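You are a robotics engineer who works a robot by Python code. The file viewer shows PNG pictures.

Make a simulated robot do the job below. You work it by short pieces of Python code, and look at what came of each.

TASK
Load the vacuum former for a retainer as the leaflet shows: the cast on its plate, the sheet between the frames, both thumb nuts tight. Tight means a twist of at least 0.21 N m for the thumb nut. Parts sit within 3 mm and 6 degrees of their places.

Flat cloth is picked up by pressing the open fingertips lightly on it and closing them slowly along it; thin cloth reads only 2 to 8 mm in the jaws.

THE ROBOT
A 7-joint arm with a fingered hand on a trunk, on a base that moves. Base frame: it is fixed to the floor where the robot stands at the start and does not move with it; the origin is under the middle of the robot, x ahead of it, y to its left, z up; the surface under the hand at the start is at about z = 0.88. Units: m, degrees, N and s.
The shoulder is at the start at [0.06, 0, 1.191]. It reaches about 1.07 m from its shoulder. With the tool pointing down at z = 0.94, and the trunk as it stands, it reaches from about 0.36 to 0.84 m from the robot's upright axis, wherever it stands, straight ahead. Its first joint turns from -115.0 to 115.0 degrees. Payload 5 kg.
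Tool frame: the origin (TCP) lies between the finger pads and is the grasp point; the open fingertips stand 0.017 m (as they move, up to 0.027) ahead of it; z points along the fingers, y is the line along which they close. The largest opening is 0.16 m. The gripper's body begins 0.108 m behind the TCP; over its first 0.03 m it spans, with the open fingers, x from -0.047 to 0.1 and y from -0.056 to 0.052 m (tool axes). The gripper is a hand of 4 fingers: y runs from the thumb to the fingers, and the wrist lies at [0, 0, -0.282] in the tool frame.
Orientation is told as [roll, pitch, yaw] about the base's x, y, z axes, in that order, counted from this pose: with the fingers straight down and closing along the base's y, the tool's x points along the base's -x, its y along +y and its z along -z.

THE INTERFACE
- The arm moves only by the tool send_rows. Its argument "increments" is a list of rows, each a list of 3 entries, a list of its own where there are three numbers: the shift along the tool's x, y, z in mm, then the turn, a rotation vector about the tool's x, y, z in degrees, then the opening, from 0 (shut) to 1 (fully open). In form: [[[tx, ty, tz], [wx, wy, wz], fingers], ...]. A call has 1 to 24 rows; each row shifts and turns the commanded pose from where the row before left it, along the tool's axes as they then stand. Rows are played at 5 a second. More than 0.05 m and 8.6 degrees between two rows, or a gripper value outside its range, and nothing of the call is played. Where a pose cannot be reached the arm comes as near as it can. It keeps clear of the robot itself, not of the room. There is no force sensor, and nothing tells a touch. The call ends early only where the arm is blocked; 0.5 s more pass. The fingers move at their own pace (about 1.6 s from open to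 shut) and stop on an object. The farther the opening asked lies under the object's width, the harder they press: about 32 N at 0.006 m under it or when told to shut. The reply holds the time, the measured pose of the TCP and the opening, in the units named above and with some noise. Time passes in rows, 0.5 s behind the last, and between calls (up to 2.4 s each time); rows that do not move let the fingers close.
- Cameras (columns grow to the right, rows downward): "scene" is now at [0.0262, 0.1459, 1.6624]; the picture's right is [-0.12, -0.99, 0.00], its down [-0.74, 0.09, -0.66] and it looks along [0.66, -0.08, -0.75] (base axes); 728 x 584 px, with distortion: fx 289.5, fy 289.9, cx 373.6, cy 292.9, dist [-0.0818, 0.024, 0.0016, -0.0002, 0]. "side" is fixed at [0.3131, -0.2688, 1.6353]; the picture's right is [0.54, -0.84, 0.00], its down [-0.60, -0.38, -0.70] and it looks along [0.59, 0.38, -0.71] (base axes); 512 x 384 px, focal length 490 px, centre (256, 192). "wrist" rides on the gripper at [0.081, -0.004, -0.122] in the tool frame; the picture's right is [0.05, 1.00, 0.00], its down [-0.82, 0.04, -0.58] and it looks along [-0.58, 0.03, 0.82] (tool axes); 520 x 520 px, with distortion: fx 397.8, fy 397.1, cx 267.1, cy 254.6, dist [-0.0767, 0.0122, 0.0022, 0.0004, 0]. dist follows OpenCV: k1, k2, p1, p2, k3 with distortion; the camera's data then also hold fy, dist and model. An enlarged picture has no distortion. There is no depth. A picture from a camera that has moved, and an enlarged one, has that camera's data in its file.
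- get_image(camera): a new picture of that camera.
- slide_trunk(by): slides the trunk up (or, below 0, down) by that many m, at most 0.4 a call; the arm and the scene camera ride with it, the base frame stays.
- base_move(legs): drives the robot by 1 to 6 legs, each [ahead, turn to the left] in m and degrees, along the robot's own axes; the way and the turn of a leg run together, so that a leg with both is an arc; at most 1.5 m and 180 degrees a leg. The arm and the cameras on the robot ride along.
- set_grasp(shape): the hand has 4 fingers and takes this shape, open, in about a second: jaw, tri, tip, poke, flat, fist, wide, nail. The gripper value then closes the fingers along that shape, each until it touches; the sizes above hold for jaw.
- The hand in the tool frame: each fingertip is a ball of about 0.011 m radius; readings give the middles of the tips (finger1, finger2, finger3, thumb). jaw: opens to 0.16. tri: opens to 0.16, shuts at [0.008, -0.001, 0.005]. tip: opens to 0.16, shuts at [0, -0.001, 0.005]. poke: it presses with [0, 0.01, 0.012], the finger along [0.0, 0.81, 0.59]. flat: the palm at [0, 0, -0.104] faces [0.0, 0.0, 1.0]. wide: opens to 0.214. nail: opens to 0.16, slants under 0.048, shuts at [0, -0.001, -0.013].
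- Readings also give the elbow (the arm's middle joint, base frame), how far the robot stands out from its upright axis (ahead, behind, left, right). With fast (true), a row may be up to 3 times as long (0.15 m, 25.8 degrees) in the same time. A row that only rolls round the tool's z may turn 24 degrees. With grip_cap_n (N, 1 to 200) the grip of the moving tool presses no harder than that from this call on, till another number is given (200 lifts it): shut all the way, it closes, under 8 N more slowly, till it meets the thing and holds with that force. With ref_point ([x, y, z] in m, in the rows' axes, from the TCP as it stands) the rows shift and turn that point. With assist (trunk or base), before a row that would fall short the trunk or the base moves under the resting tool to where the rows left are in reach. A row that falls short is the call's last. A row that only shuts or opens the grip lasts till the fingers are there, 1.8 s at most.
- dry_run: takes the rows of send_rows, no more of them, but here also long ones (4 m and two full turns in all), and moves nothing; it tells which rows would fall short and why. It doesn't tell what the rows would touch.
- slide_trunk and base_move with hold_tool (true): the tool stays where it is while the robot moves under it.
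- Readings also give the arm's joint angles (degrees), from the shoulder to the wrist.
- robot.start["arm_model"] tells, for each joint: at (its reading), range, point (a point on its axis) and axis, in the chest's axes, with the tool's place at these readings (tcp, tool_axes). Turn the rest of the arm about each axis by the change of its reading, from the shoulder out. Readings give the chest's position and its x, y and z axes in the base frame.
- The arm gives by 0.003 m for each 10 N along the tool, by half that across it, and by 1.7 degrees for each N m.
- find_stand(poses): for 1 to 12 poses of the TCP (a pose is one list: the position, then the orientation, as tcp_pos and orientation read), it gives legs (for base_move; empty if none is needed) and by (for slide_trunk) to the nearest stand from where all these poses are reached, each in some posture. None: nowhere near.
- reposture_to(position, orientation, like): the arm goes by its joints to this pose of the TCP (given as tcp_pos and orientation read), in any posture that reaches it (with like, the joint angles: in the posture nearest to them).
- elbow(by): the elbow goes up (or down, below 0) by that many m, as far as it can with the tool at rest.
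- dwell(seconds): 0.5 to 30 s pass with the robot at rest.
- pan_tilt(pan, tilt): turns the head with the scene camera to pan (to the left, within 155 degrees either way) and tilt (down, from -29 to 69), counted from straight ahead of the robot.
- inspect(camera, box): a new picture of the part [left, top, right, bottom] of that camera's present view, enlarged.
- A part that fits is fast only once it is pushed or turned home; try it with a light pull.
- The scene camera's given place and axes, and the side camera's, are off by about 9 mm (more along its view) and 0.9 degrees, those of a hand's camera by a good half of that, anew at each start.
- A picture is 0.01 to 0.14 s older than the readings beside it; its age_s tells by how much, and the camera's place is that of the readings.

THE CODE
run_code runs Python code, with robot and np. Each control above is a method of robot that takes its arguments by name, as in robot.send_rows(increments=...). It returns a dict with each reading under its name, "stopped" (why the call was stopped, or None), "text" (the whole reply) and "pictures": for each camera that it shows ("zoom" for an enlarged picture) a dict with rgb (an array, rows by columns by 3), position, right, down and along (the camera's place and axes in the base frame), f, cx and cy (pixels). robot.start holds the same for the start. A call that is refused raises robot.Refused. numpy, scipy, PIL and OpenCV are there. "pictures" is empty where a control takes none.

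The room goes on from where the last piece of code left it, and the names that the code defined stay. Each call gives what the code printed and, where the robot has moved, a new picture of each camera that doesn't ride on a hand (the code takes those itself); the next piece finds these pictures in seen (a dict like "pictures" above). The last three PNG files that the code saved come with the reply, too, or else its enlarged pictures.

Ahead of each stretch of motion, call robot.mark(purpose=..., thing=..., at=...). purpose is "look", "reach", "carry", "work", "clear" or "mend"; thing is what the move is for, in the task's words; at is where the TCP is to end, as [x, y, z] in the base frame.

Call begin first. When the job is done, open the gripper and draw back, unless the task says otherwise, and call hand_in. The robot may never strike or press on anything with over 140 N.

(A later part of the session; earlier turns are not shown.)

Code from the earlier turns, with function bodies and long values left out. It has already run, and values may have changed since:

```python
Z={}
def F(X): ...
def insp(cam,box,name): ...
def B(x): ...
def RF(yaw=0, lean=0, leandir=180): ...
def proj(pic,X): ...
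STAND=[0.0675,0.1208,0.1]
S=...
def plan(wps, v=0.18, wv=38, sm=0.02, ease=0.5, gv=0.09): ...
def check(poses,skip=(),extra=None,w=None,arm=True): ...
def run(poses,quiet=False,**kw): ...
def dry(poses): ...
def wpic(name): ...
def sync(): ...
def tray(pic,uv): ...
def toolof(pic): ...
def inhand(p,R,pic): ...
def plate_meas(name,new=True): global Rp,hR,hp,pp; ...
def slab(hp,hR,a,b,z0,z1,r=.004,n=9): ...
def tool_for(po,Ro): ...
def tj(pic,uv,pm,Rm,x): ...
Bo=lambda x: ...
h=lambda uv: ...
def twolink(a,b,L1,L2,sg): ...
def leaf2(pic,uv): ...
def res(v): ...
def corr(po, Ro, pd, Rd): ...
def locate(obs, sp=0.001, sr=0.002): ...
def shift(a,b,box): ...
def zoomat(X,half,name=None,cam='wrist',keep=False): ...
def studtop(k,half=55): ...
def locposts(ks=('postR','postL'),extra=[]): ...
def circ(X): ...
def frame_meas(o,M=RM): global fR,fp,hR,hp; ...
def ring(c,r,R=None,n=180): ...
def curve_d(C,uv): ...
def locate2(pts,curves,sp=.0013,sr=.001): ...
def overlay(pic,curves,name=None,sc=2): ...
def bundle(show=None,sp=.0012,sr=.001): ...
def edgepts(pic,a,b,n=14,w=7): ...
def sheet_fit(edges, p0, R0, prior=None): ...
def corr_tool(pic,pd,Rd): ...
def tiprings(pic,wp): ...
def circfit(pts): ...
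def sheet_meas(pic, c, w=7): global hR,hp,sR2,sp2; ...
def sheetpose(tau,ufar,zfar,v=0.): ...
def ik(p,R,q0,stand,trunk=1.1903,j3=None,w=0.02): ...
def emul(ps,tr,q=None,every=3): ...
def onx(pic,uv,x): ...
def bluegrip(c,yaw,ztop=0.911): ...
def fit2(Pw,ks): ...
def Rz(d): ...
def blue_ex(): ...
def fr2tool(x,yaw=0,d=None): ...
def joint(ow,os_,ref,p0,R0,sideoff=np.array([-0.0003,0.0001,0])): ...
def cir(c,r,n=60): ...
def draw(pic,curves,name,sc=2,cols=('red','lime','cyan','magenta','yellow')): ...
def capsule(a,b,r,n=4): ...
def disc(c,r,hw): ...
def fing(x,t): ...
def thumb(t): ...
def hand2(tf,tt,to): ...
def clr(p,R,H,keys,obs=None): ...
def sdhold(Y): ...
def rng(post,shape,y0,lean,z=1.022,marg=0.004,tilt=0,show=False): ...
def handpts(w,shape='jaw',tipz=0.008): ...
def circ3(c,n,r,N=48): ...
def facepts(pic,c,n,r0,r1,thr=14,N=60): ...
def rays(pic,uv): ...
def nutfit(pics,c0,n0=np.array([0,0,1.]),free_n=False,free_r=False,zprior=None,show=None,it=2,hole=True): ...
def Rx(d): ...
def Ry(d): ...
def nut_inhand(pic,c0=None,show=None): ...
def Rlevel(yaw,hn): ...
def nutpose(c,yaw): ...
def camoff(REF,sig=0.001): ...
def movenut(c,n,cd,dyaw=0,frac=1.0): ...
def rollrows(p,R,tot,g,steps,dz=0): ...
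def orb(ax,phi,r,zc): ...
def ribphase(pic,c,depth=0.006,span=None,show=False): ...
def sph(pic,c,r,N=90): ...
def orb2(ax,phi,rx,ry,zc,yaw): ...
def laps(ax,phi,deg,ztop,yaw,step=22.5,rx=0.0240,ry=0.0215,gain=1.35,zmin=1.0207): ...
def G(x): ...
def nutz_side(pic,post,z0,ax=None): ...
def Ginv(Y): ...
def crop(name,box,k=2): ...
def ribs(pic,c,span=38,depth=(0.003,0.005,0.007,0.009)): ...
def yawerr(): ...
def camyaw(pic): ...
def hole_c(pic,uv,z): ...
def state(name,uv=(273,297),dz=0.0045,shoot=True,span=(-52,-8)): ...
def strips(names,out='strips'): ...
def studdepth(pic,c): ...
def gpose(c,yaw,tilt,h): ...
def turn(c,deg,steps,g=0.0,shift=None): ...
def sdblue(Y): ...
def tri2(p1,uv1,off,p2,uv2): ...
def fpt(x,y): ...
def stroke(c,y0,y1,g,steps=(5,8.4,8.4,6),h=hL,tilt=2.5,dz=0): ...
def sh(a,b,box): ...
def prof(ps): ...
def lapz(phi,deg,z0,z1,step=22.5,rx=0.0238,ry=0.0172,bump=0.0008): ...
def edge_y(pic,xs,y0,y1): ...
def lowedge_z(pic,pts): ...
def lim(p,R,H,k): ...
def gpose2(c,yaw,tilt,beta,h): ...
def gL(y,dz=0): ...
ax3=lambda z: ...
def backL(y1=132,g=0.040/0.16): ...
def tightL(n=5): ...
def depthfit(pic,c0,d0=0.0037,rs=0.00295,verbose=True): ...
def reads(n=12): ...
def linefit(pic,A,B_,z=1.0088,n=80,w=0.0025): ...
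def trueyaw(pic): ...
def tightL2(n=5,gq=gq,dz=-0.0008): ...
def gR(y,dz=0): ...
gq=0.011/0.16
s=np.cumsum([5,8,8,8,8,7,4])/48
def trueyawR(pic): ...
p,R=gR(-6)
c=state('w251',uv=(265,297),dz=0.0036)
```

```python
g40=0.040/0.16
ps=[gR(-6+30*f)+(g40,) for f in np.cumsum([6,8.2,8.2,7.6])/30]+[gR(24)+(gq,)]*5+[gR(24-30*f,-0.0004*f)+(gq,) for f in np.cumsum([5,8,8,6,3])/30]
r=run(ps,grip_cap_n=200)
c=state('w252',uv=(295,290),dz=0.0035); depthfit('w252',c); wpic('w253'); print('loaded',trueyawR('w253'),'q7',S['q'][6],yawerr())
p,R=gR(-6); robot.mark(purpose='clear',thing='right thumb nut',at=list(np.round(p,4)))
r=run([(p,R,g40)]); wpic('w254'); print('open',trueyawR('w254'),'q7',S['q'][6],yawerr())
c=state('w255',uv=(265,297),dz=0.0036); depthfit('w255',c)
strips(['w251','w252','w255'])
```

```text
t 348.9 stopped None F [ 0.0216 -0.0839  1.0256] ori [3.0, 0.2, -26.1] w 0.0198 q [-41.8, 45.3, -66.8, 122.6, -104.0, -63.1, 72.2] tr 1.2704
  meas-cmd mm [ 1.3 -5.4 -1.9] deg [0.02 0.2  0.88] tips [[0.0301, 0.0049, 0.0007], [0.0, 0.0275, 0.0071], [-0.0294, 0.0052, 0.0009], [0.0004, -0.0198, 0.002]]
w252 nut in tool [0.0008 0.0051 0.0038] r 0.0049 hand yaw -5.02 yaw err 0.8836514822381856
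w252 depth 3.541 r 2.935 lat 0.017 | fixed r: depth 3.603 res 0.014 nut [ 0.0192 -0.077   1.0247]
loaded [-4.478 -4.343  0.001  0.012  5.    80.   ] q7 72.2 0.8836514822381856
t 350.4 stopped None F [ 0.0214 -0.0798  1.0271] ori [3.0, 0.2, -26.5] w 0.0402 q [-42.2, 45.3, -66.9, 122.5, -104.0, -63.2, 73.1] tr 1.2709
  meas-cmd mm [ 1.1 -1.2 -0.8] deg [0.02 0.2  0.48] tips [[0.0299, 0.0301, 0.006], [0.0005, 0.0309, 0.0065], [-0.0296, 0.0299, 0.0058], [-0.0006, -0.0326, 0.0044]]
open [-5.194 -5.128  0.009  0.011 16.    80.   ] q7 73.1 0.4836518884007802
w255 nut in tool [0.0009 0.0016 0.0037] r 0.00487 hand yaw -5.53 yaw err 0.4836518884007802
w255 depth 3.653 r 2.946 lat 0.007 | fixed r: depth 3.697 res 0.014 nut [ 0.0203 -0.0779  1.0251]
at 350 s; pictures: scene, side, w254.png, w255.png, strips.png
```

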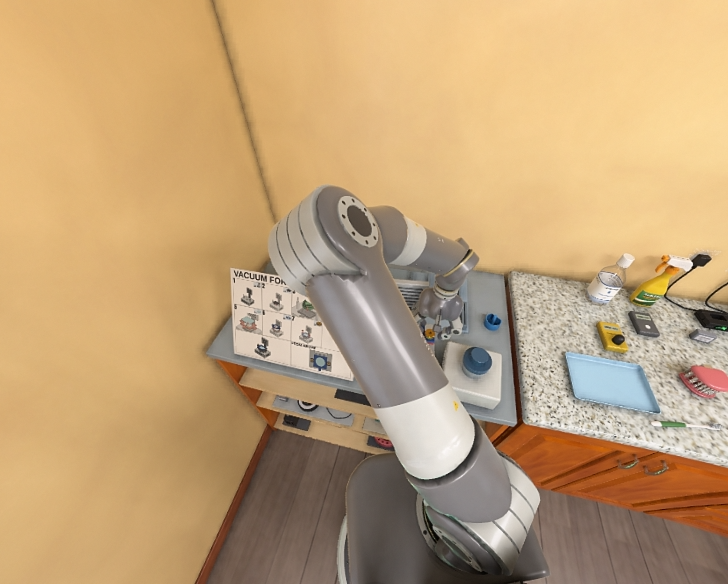

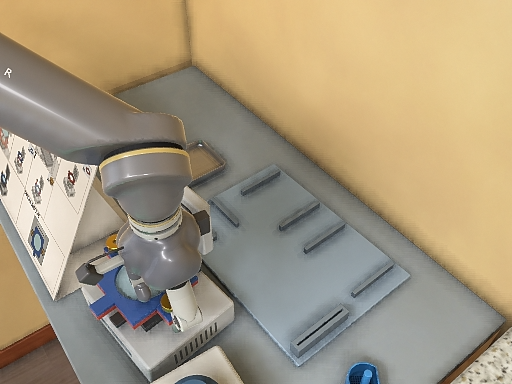

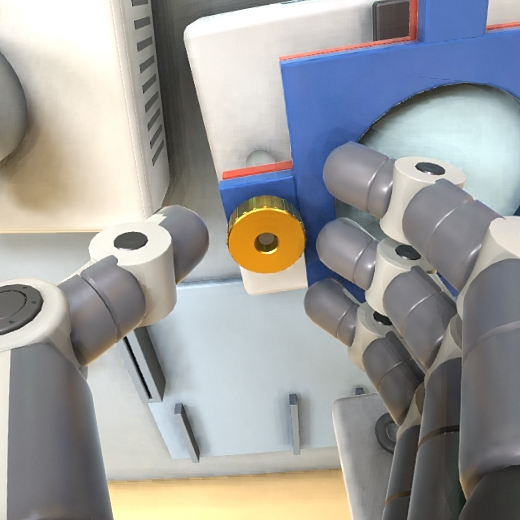

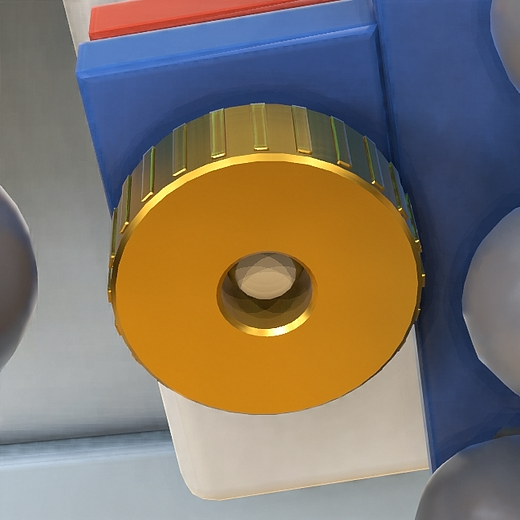

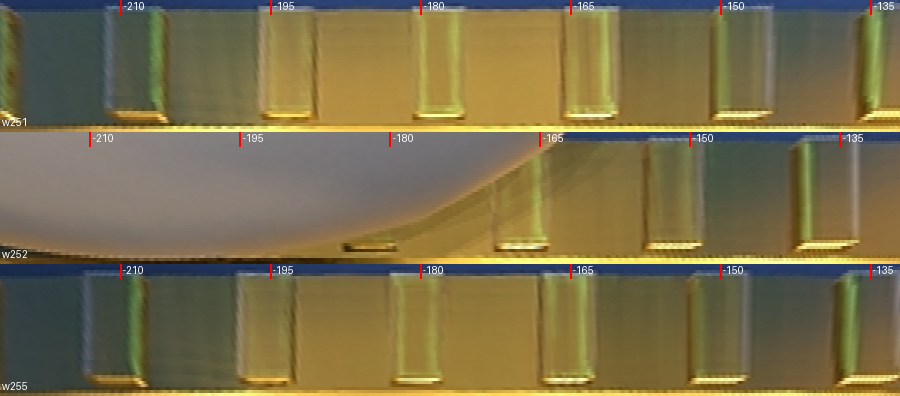

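```python
a=F(S['pc'])
pEnd=B([a[0]-0.07,a[1]-0.01,1.17]); REnd=RF(-6)
W=[(B([a[0]-0.002,a[1],1.058]),S['Rc'],0.046/0.16),(pEnd,REnd,1.0)]
ps=plan(W,v=[.1,.16],ease=.4); prof(ps); check(ps); dry(ps)
```

```text
[ 0.02  -0.079  1.031] nutR:5 blue:7 coil:15
[ 0.019 -0.079  1.042] nutR:11 coil:16 blue:18
[ 0.015 -0.079  1.06 ] coil:20 heater:22 nutR:26
[ 0.007 -0.08   1.076] coil:27 heater:30 column:38
[-0.002 -0.082  1.092] coil:37 heater:39 column:47
[-0.012 -0.083  1.108] coil:45 heater:48 column:59
[-0.022 -0.084  1.124] coil:55 heater:57 column:71
[-0.031 -0.086  1.14 ] heater:65 coil:67 column:84
[-0.041 -0.087  1.156] heater:76 coil:78 column:98
[-0.048 -0.088  1.167] heater:83 coil:86 column:108
[-0.05  -0.089  1.17 ] heater:85 coil:88 column:111
11 rows; clear nutR:5 blue:7 coil:15 postR:16 heater:18 | ik err 0.0 [ -72.   36.  -99.  128. -119.  -77.   90.]
every row is in reach
at 350 s; pictures: scene, side
```

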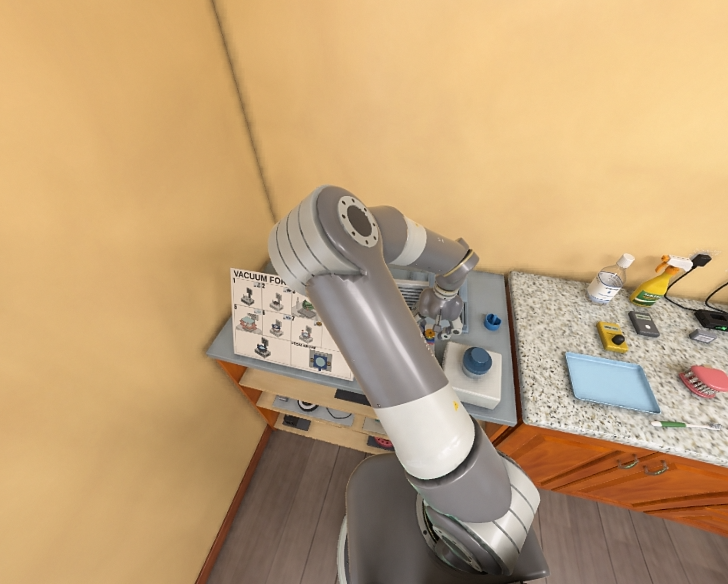

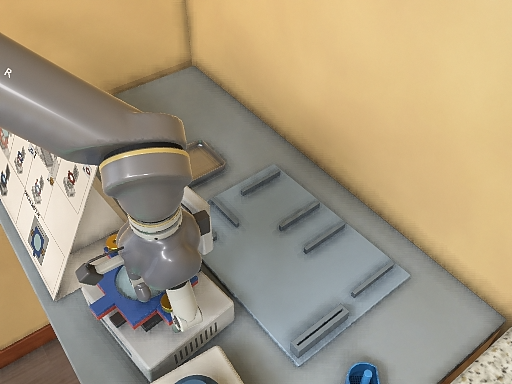

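```python
print('elbow now',S['r'].get('elbow'),S['q'])
for d in ((-0.07,-0.01,1.17),(-0.035,-0.03,1.15),(-0.02,-0.06,1.15),(0.0,-0.09,1.14)):
    pEnd=B([a[0]+d[0],a[1]+d[1],d[2]]); W=[(B([a[0]-0.002,a[1],1.058]),S['Rc'],0.046/0.16),(pEnd,RF(-6),0.85)]
    ps=plan(W,v=[.1,.16],ease=.4); q=S['q'].copy()
    for p,R,g in ps: q,e,pts=ik(p,R,q,STAND,S['tr'])
    print(d,np.round(q),np.round(pts[3],3),np.round(pEnd,3),end=' '); check(ps)
```

```text
elbow now [0.3639, 0.2846, 1.5339] [ -42.2   45.3  -66.9  122.5 -104.   -63.2   73.1]
(-0.07, -0.01, 1.17) [ -72.   36. -100.  128. -119.  -77.   90.] [0.234 0.32  1.588] [0.496 0.057 1.17 ] 9 rows; clear nutR:5 blue:8 coil:15 postR:16 heater:18 | ik err 0.0 [ -72.   36. -100.  128. -119.  -77.   90.]
(-0.035, -0.03, 1.15) [ -59.   36.  -90.  124. -118.  -74.   86.] [0.278 0.297 1.583] [0.522 0.026 1.15 ] 9 rows; clear nutR:5 blue:8 coil:15 postR:16 heater:18 | ik err 0.0 [ -59.   36.  -90.  124. -118.  -74.   86.]
(-0.02, -0.06, 1.15) [ -52.   36.  -87.  122. -118.  -75.   82.] [0.299 0.28  1.582] [ 0.525 -0.007  1.15 ] 9 rows; clear nutR:5 blue:8 coil:15 postR:16 heater:18 | ik err 0.0 [ -52.   36.  -87.  122. -118.  -75.   82.]
(0.0, -0.09, 1.14) [ -44.   38.  -83.  119. -116.  -74.   78.] [0.328 0.259 1.574] [ 0.533 -0.043  1.14 ] 9 rows; clear nutR:5 blue:8 coil:15 postR:16 heater:18 | ik err 0.0 [ -44.   38.  -83.  119. -116.  -74.   78.]
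at 350 s; pictures: none, as the robot has not moved
```

```python
pEnd=B([a[0]-0.02,a[1]-0.06,1.15])
robot.mark(purpose='clear',thing='vacuum former',at=list(np.round(pEnd,4)))
W=[(B([a[0]-0.002,a[1],1.058]),S['Rc'],0.046/0.16),(pEnd,RF(-6),1.0)]
ps=plan(W,v=[.1,.16],ease=.4,gv=.11)
r=run(ps)
wpic('w256'); insp('side',[70,215,230,365],'s90')
uv=np.ravel(proj('w256',B([0.012,-0.004,1.0])));print(uv)
insp('wrist',[int(max(uv[0]-140,0)),int(max(uv[1]-140,0)),int(min(uv[0]+140,520)),int(min(uv[1]+140,520))],'w257')
```

```text
t 352.7 stopped None F [ 0.0021 -0.1405  1.1502] ori [0.2, -0.1, -27.0] w 0.1388 q [-52.0, 36.7, -87.4, 121.9, -117.0, -74.8, 81.0] tr 1.2713
  meas-cmd mm [ 1.7 -1.9  0.2] deg [ 0.19 -0.12 -0.02] tips [[0.0302, 0.0857, 0.006], [0.0003, 0.086, 0.006], [-0.03, 0.0855, 0.0061], [0.0001, -0.0861, 0.0045]]
[459.7609 135.8747]
at 353 s; pictures: scene, side, w256.png, s90.png, w257.png
```

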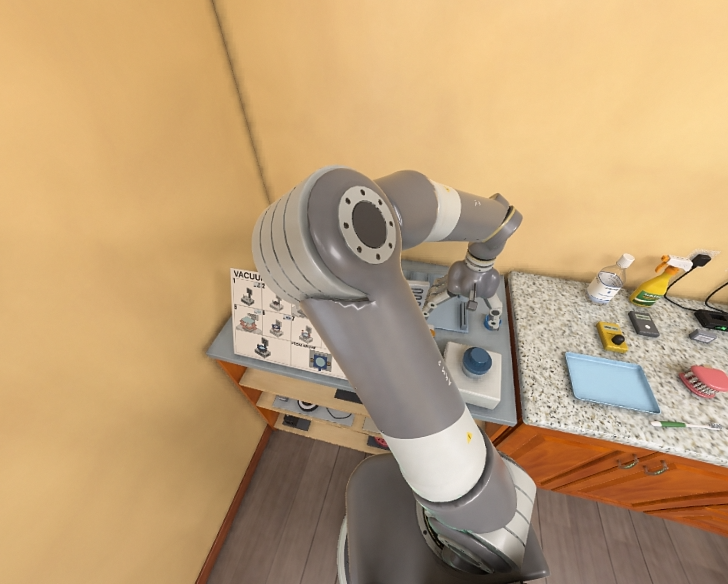

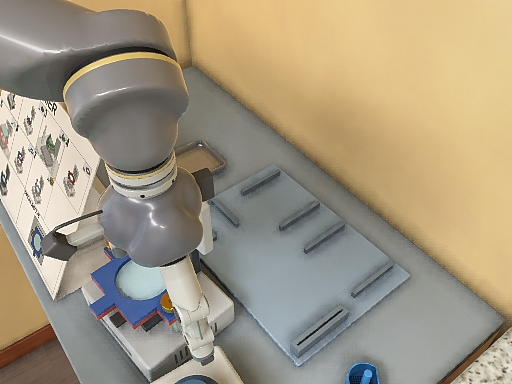

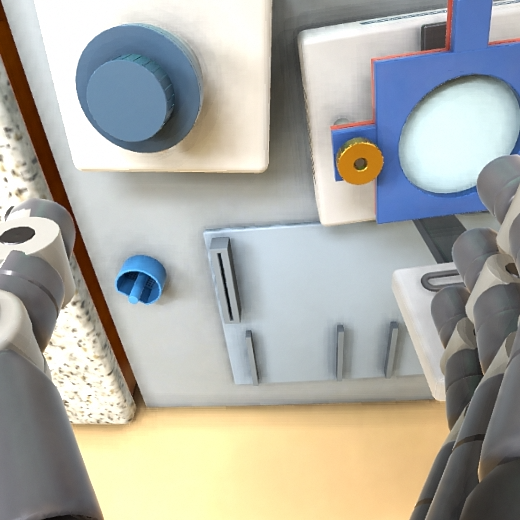

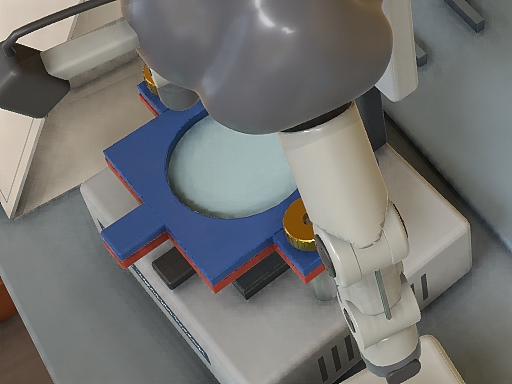

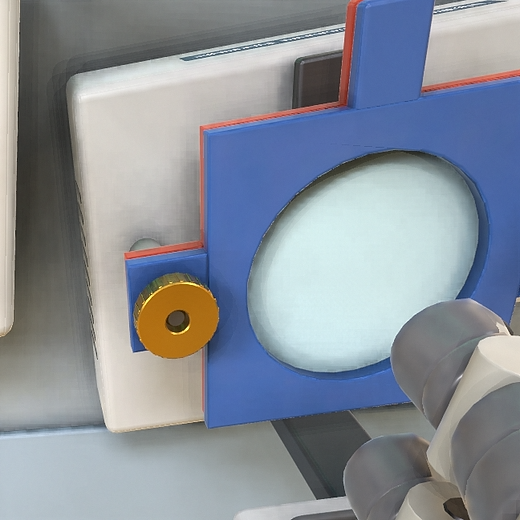

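```python
insp('side',[84,228,212,340],'s91')
a_=Z['s87']['rgb'].astype(float).mean(2); b_=Z['s91']['rgb'].astype(float).mean(2)
for nm,bxx in dict(base=(60,330,160,370),lever=(122,300,185,350),tab=(48,245,90,280),cornerFL=(45,145,80,175),cornerFR=(185,310,225,352),plate=(228,320,275,362),earL=(98,72,122,108)).items(): print(nm,np.round(sh(a_,b_,bxx),2))
insp('side',[100,285,180,345],'s92')
```

```text
base [0. 0. 1.]
lever [0. 0. 1.]
tab [0. 0. 1.]
cornerFL [-0.2   0.2   0.99]
cornerFR [0.   0.   0.98]
plate [0.   0.   0.99]
earL [-11.2  -11.8    0.46]
at 353 s; pictures: s91.png, s92.png
```

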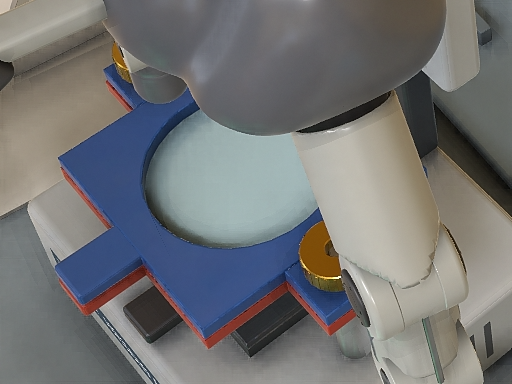

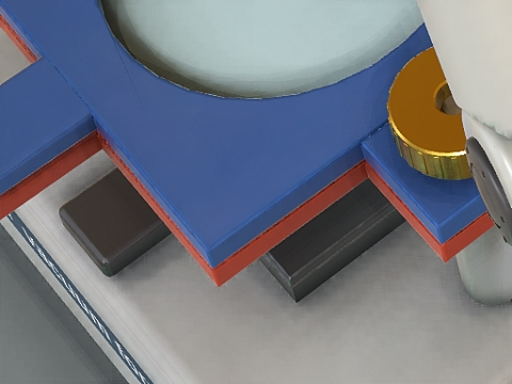

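Request:
hand_in()

```text
Handed in.
```

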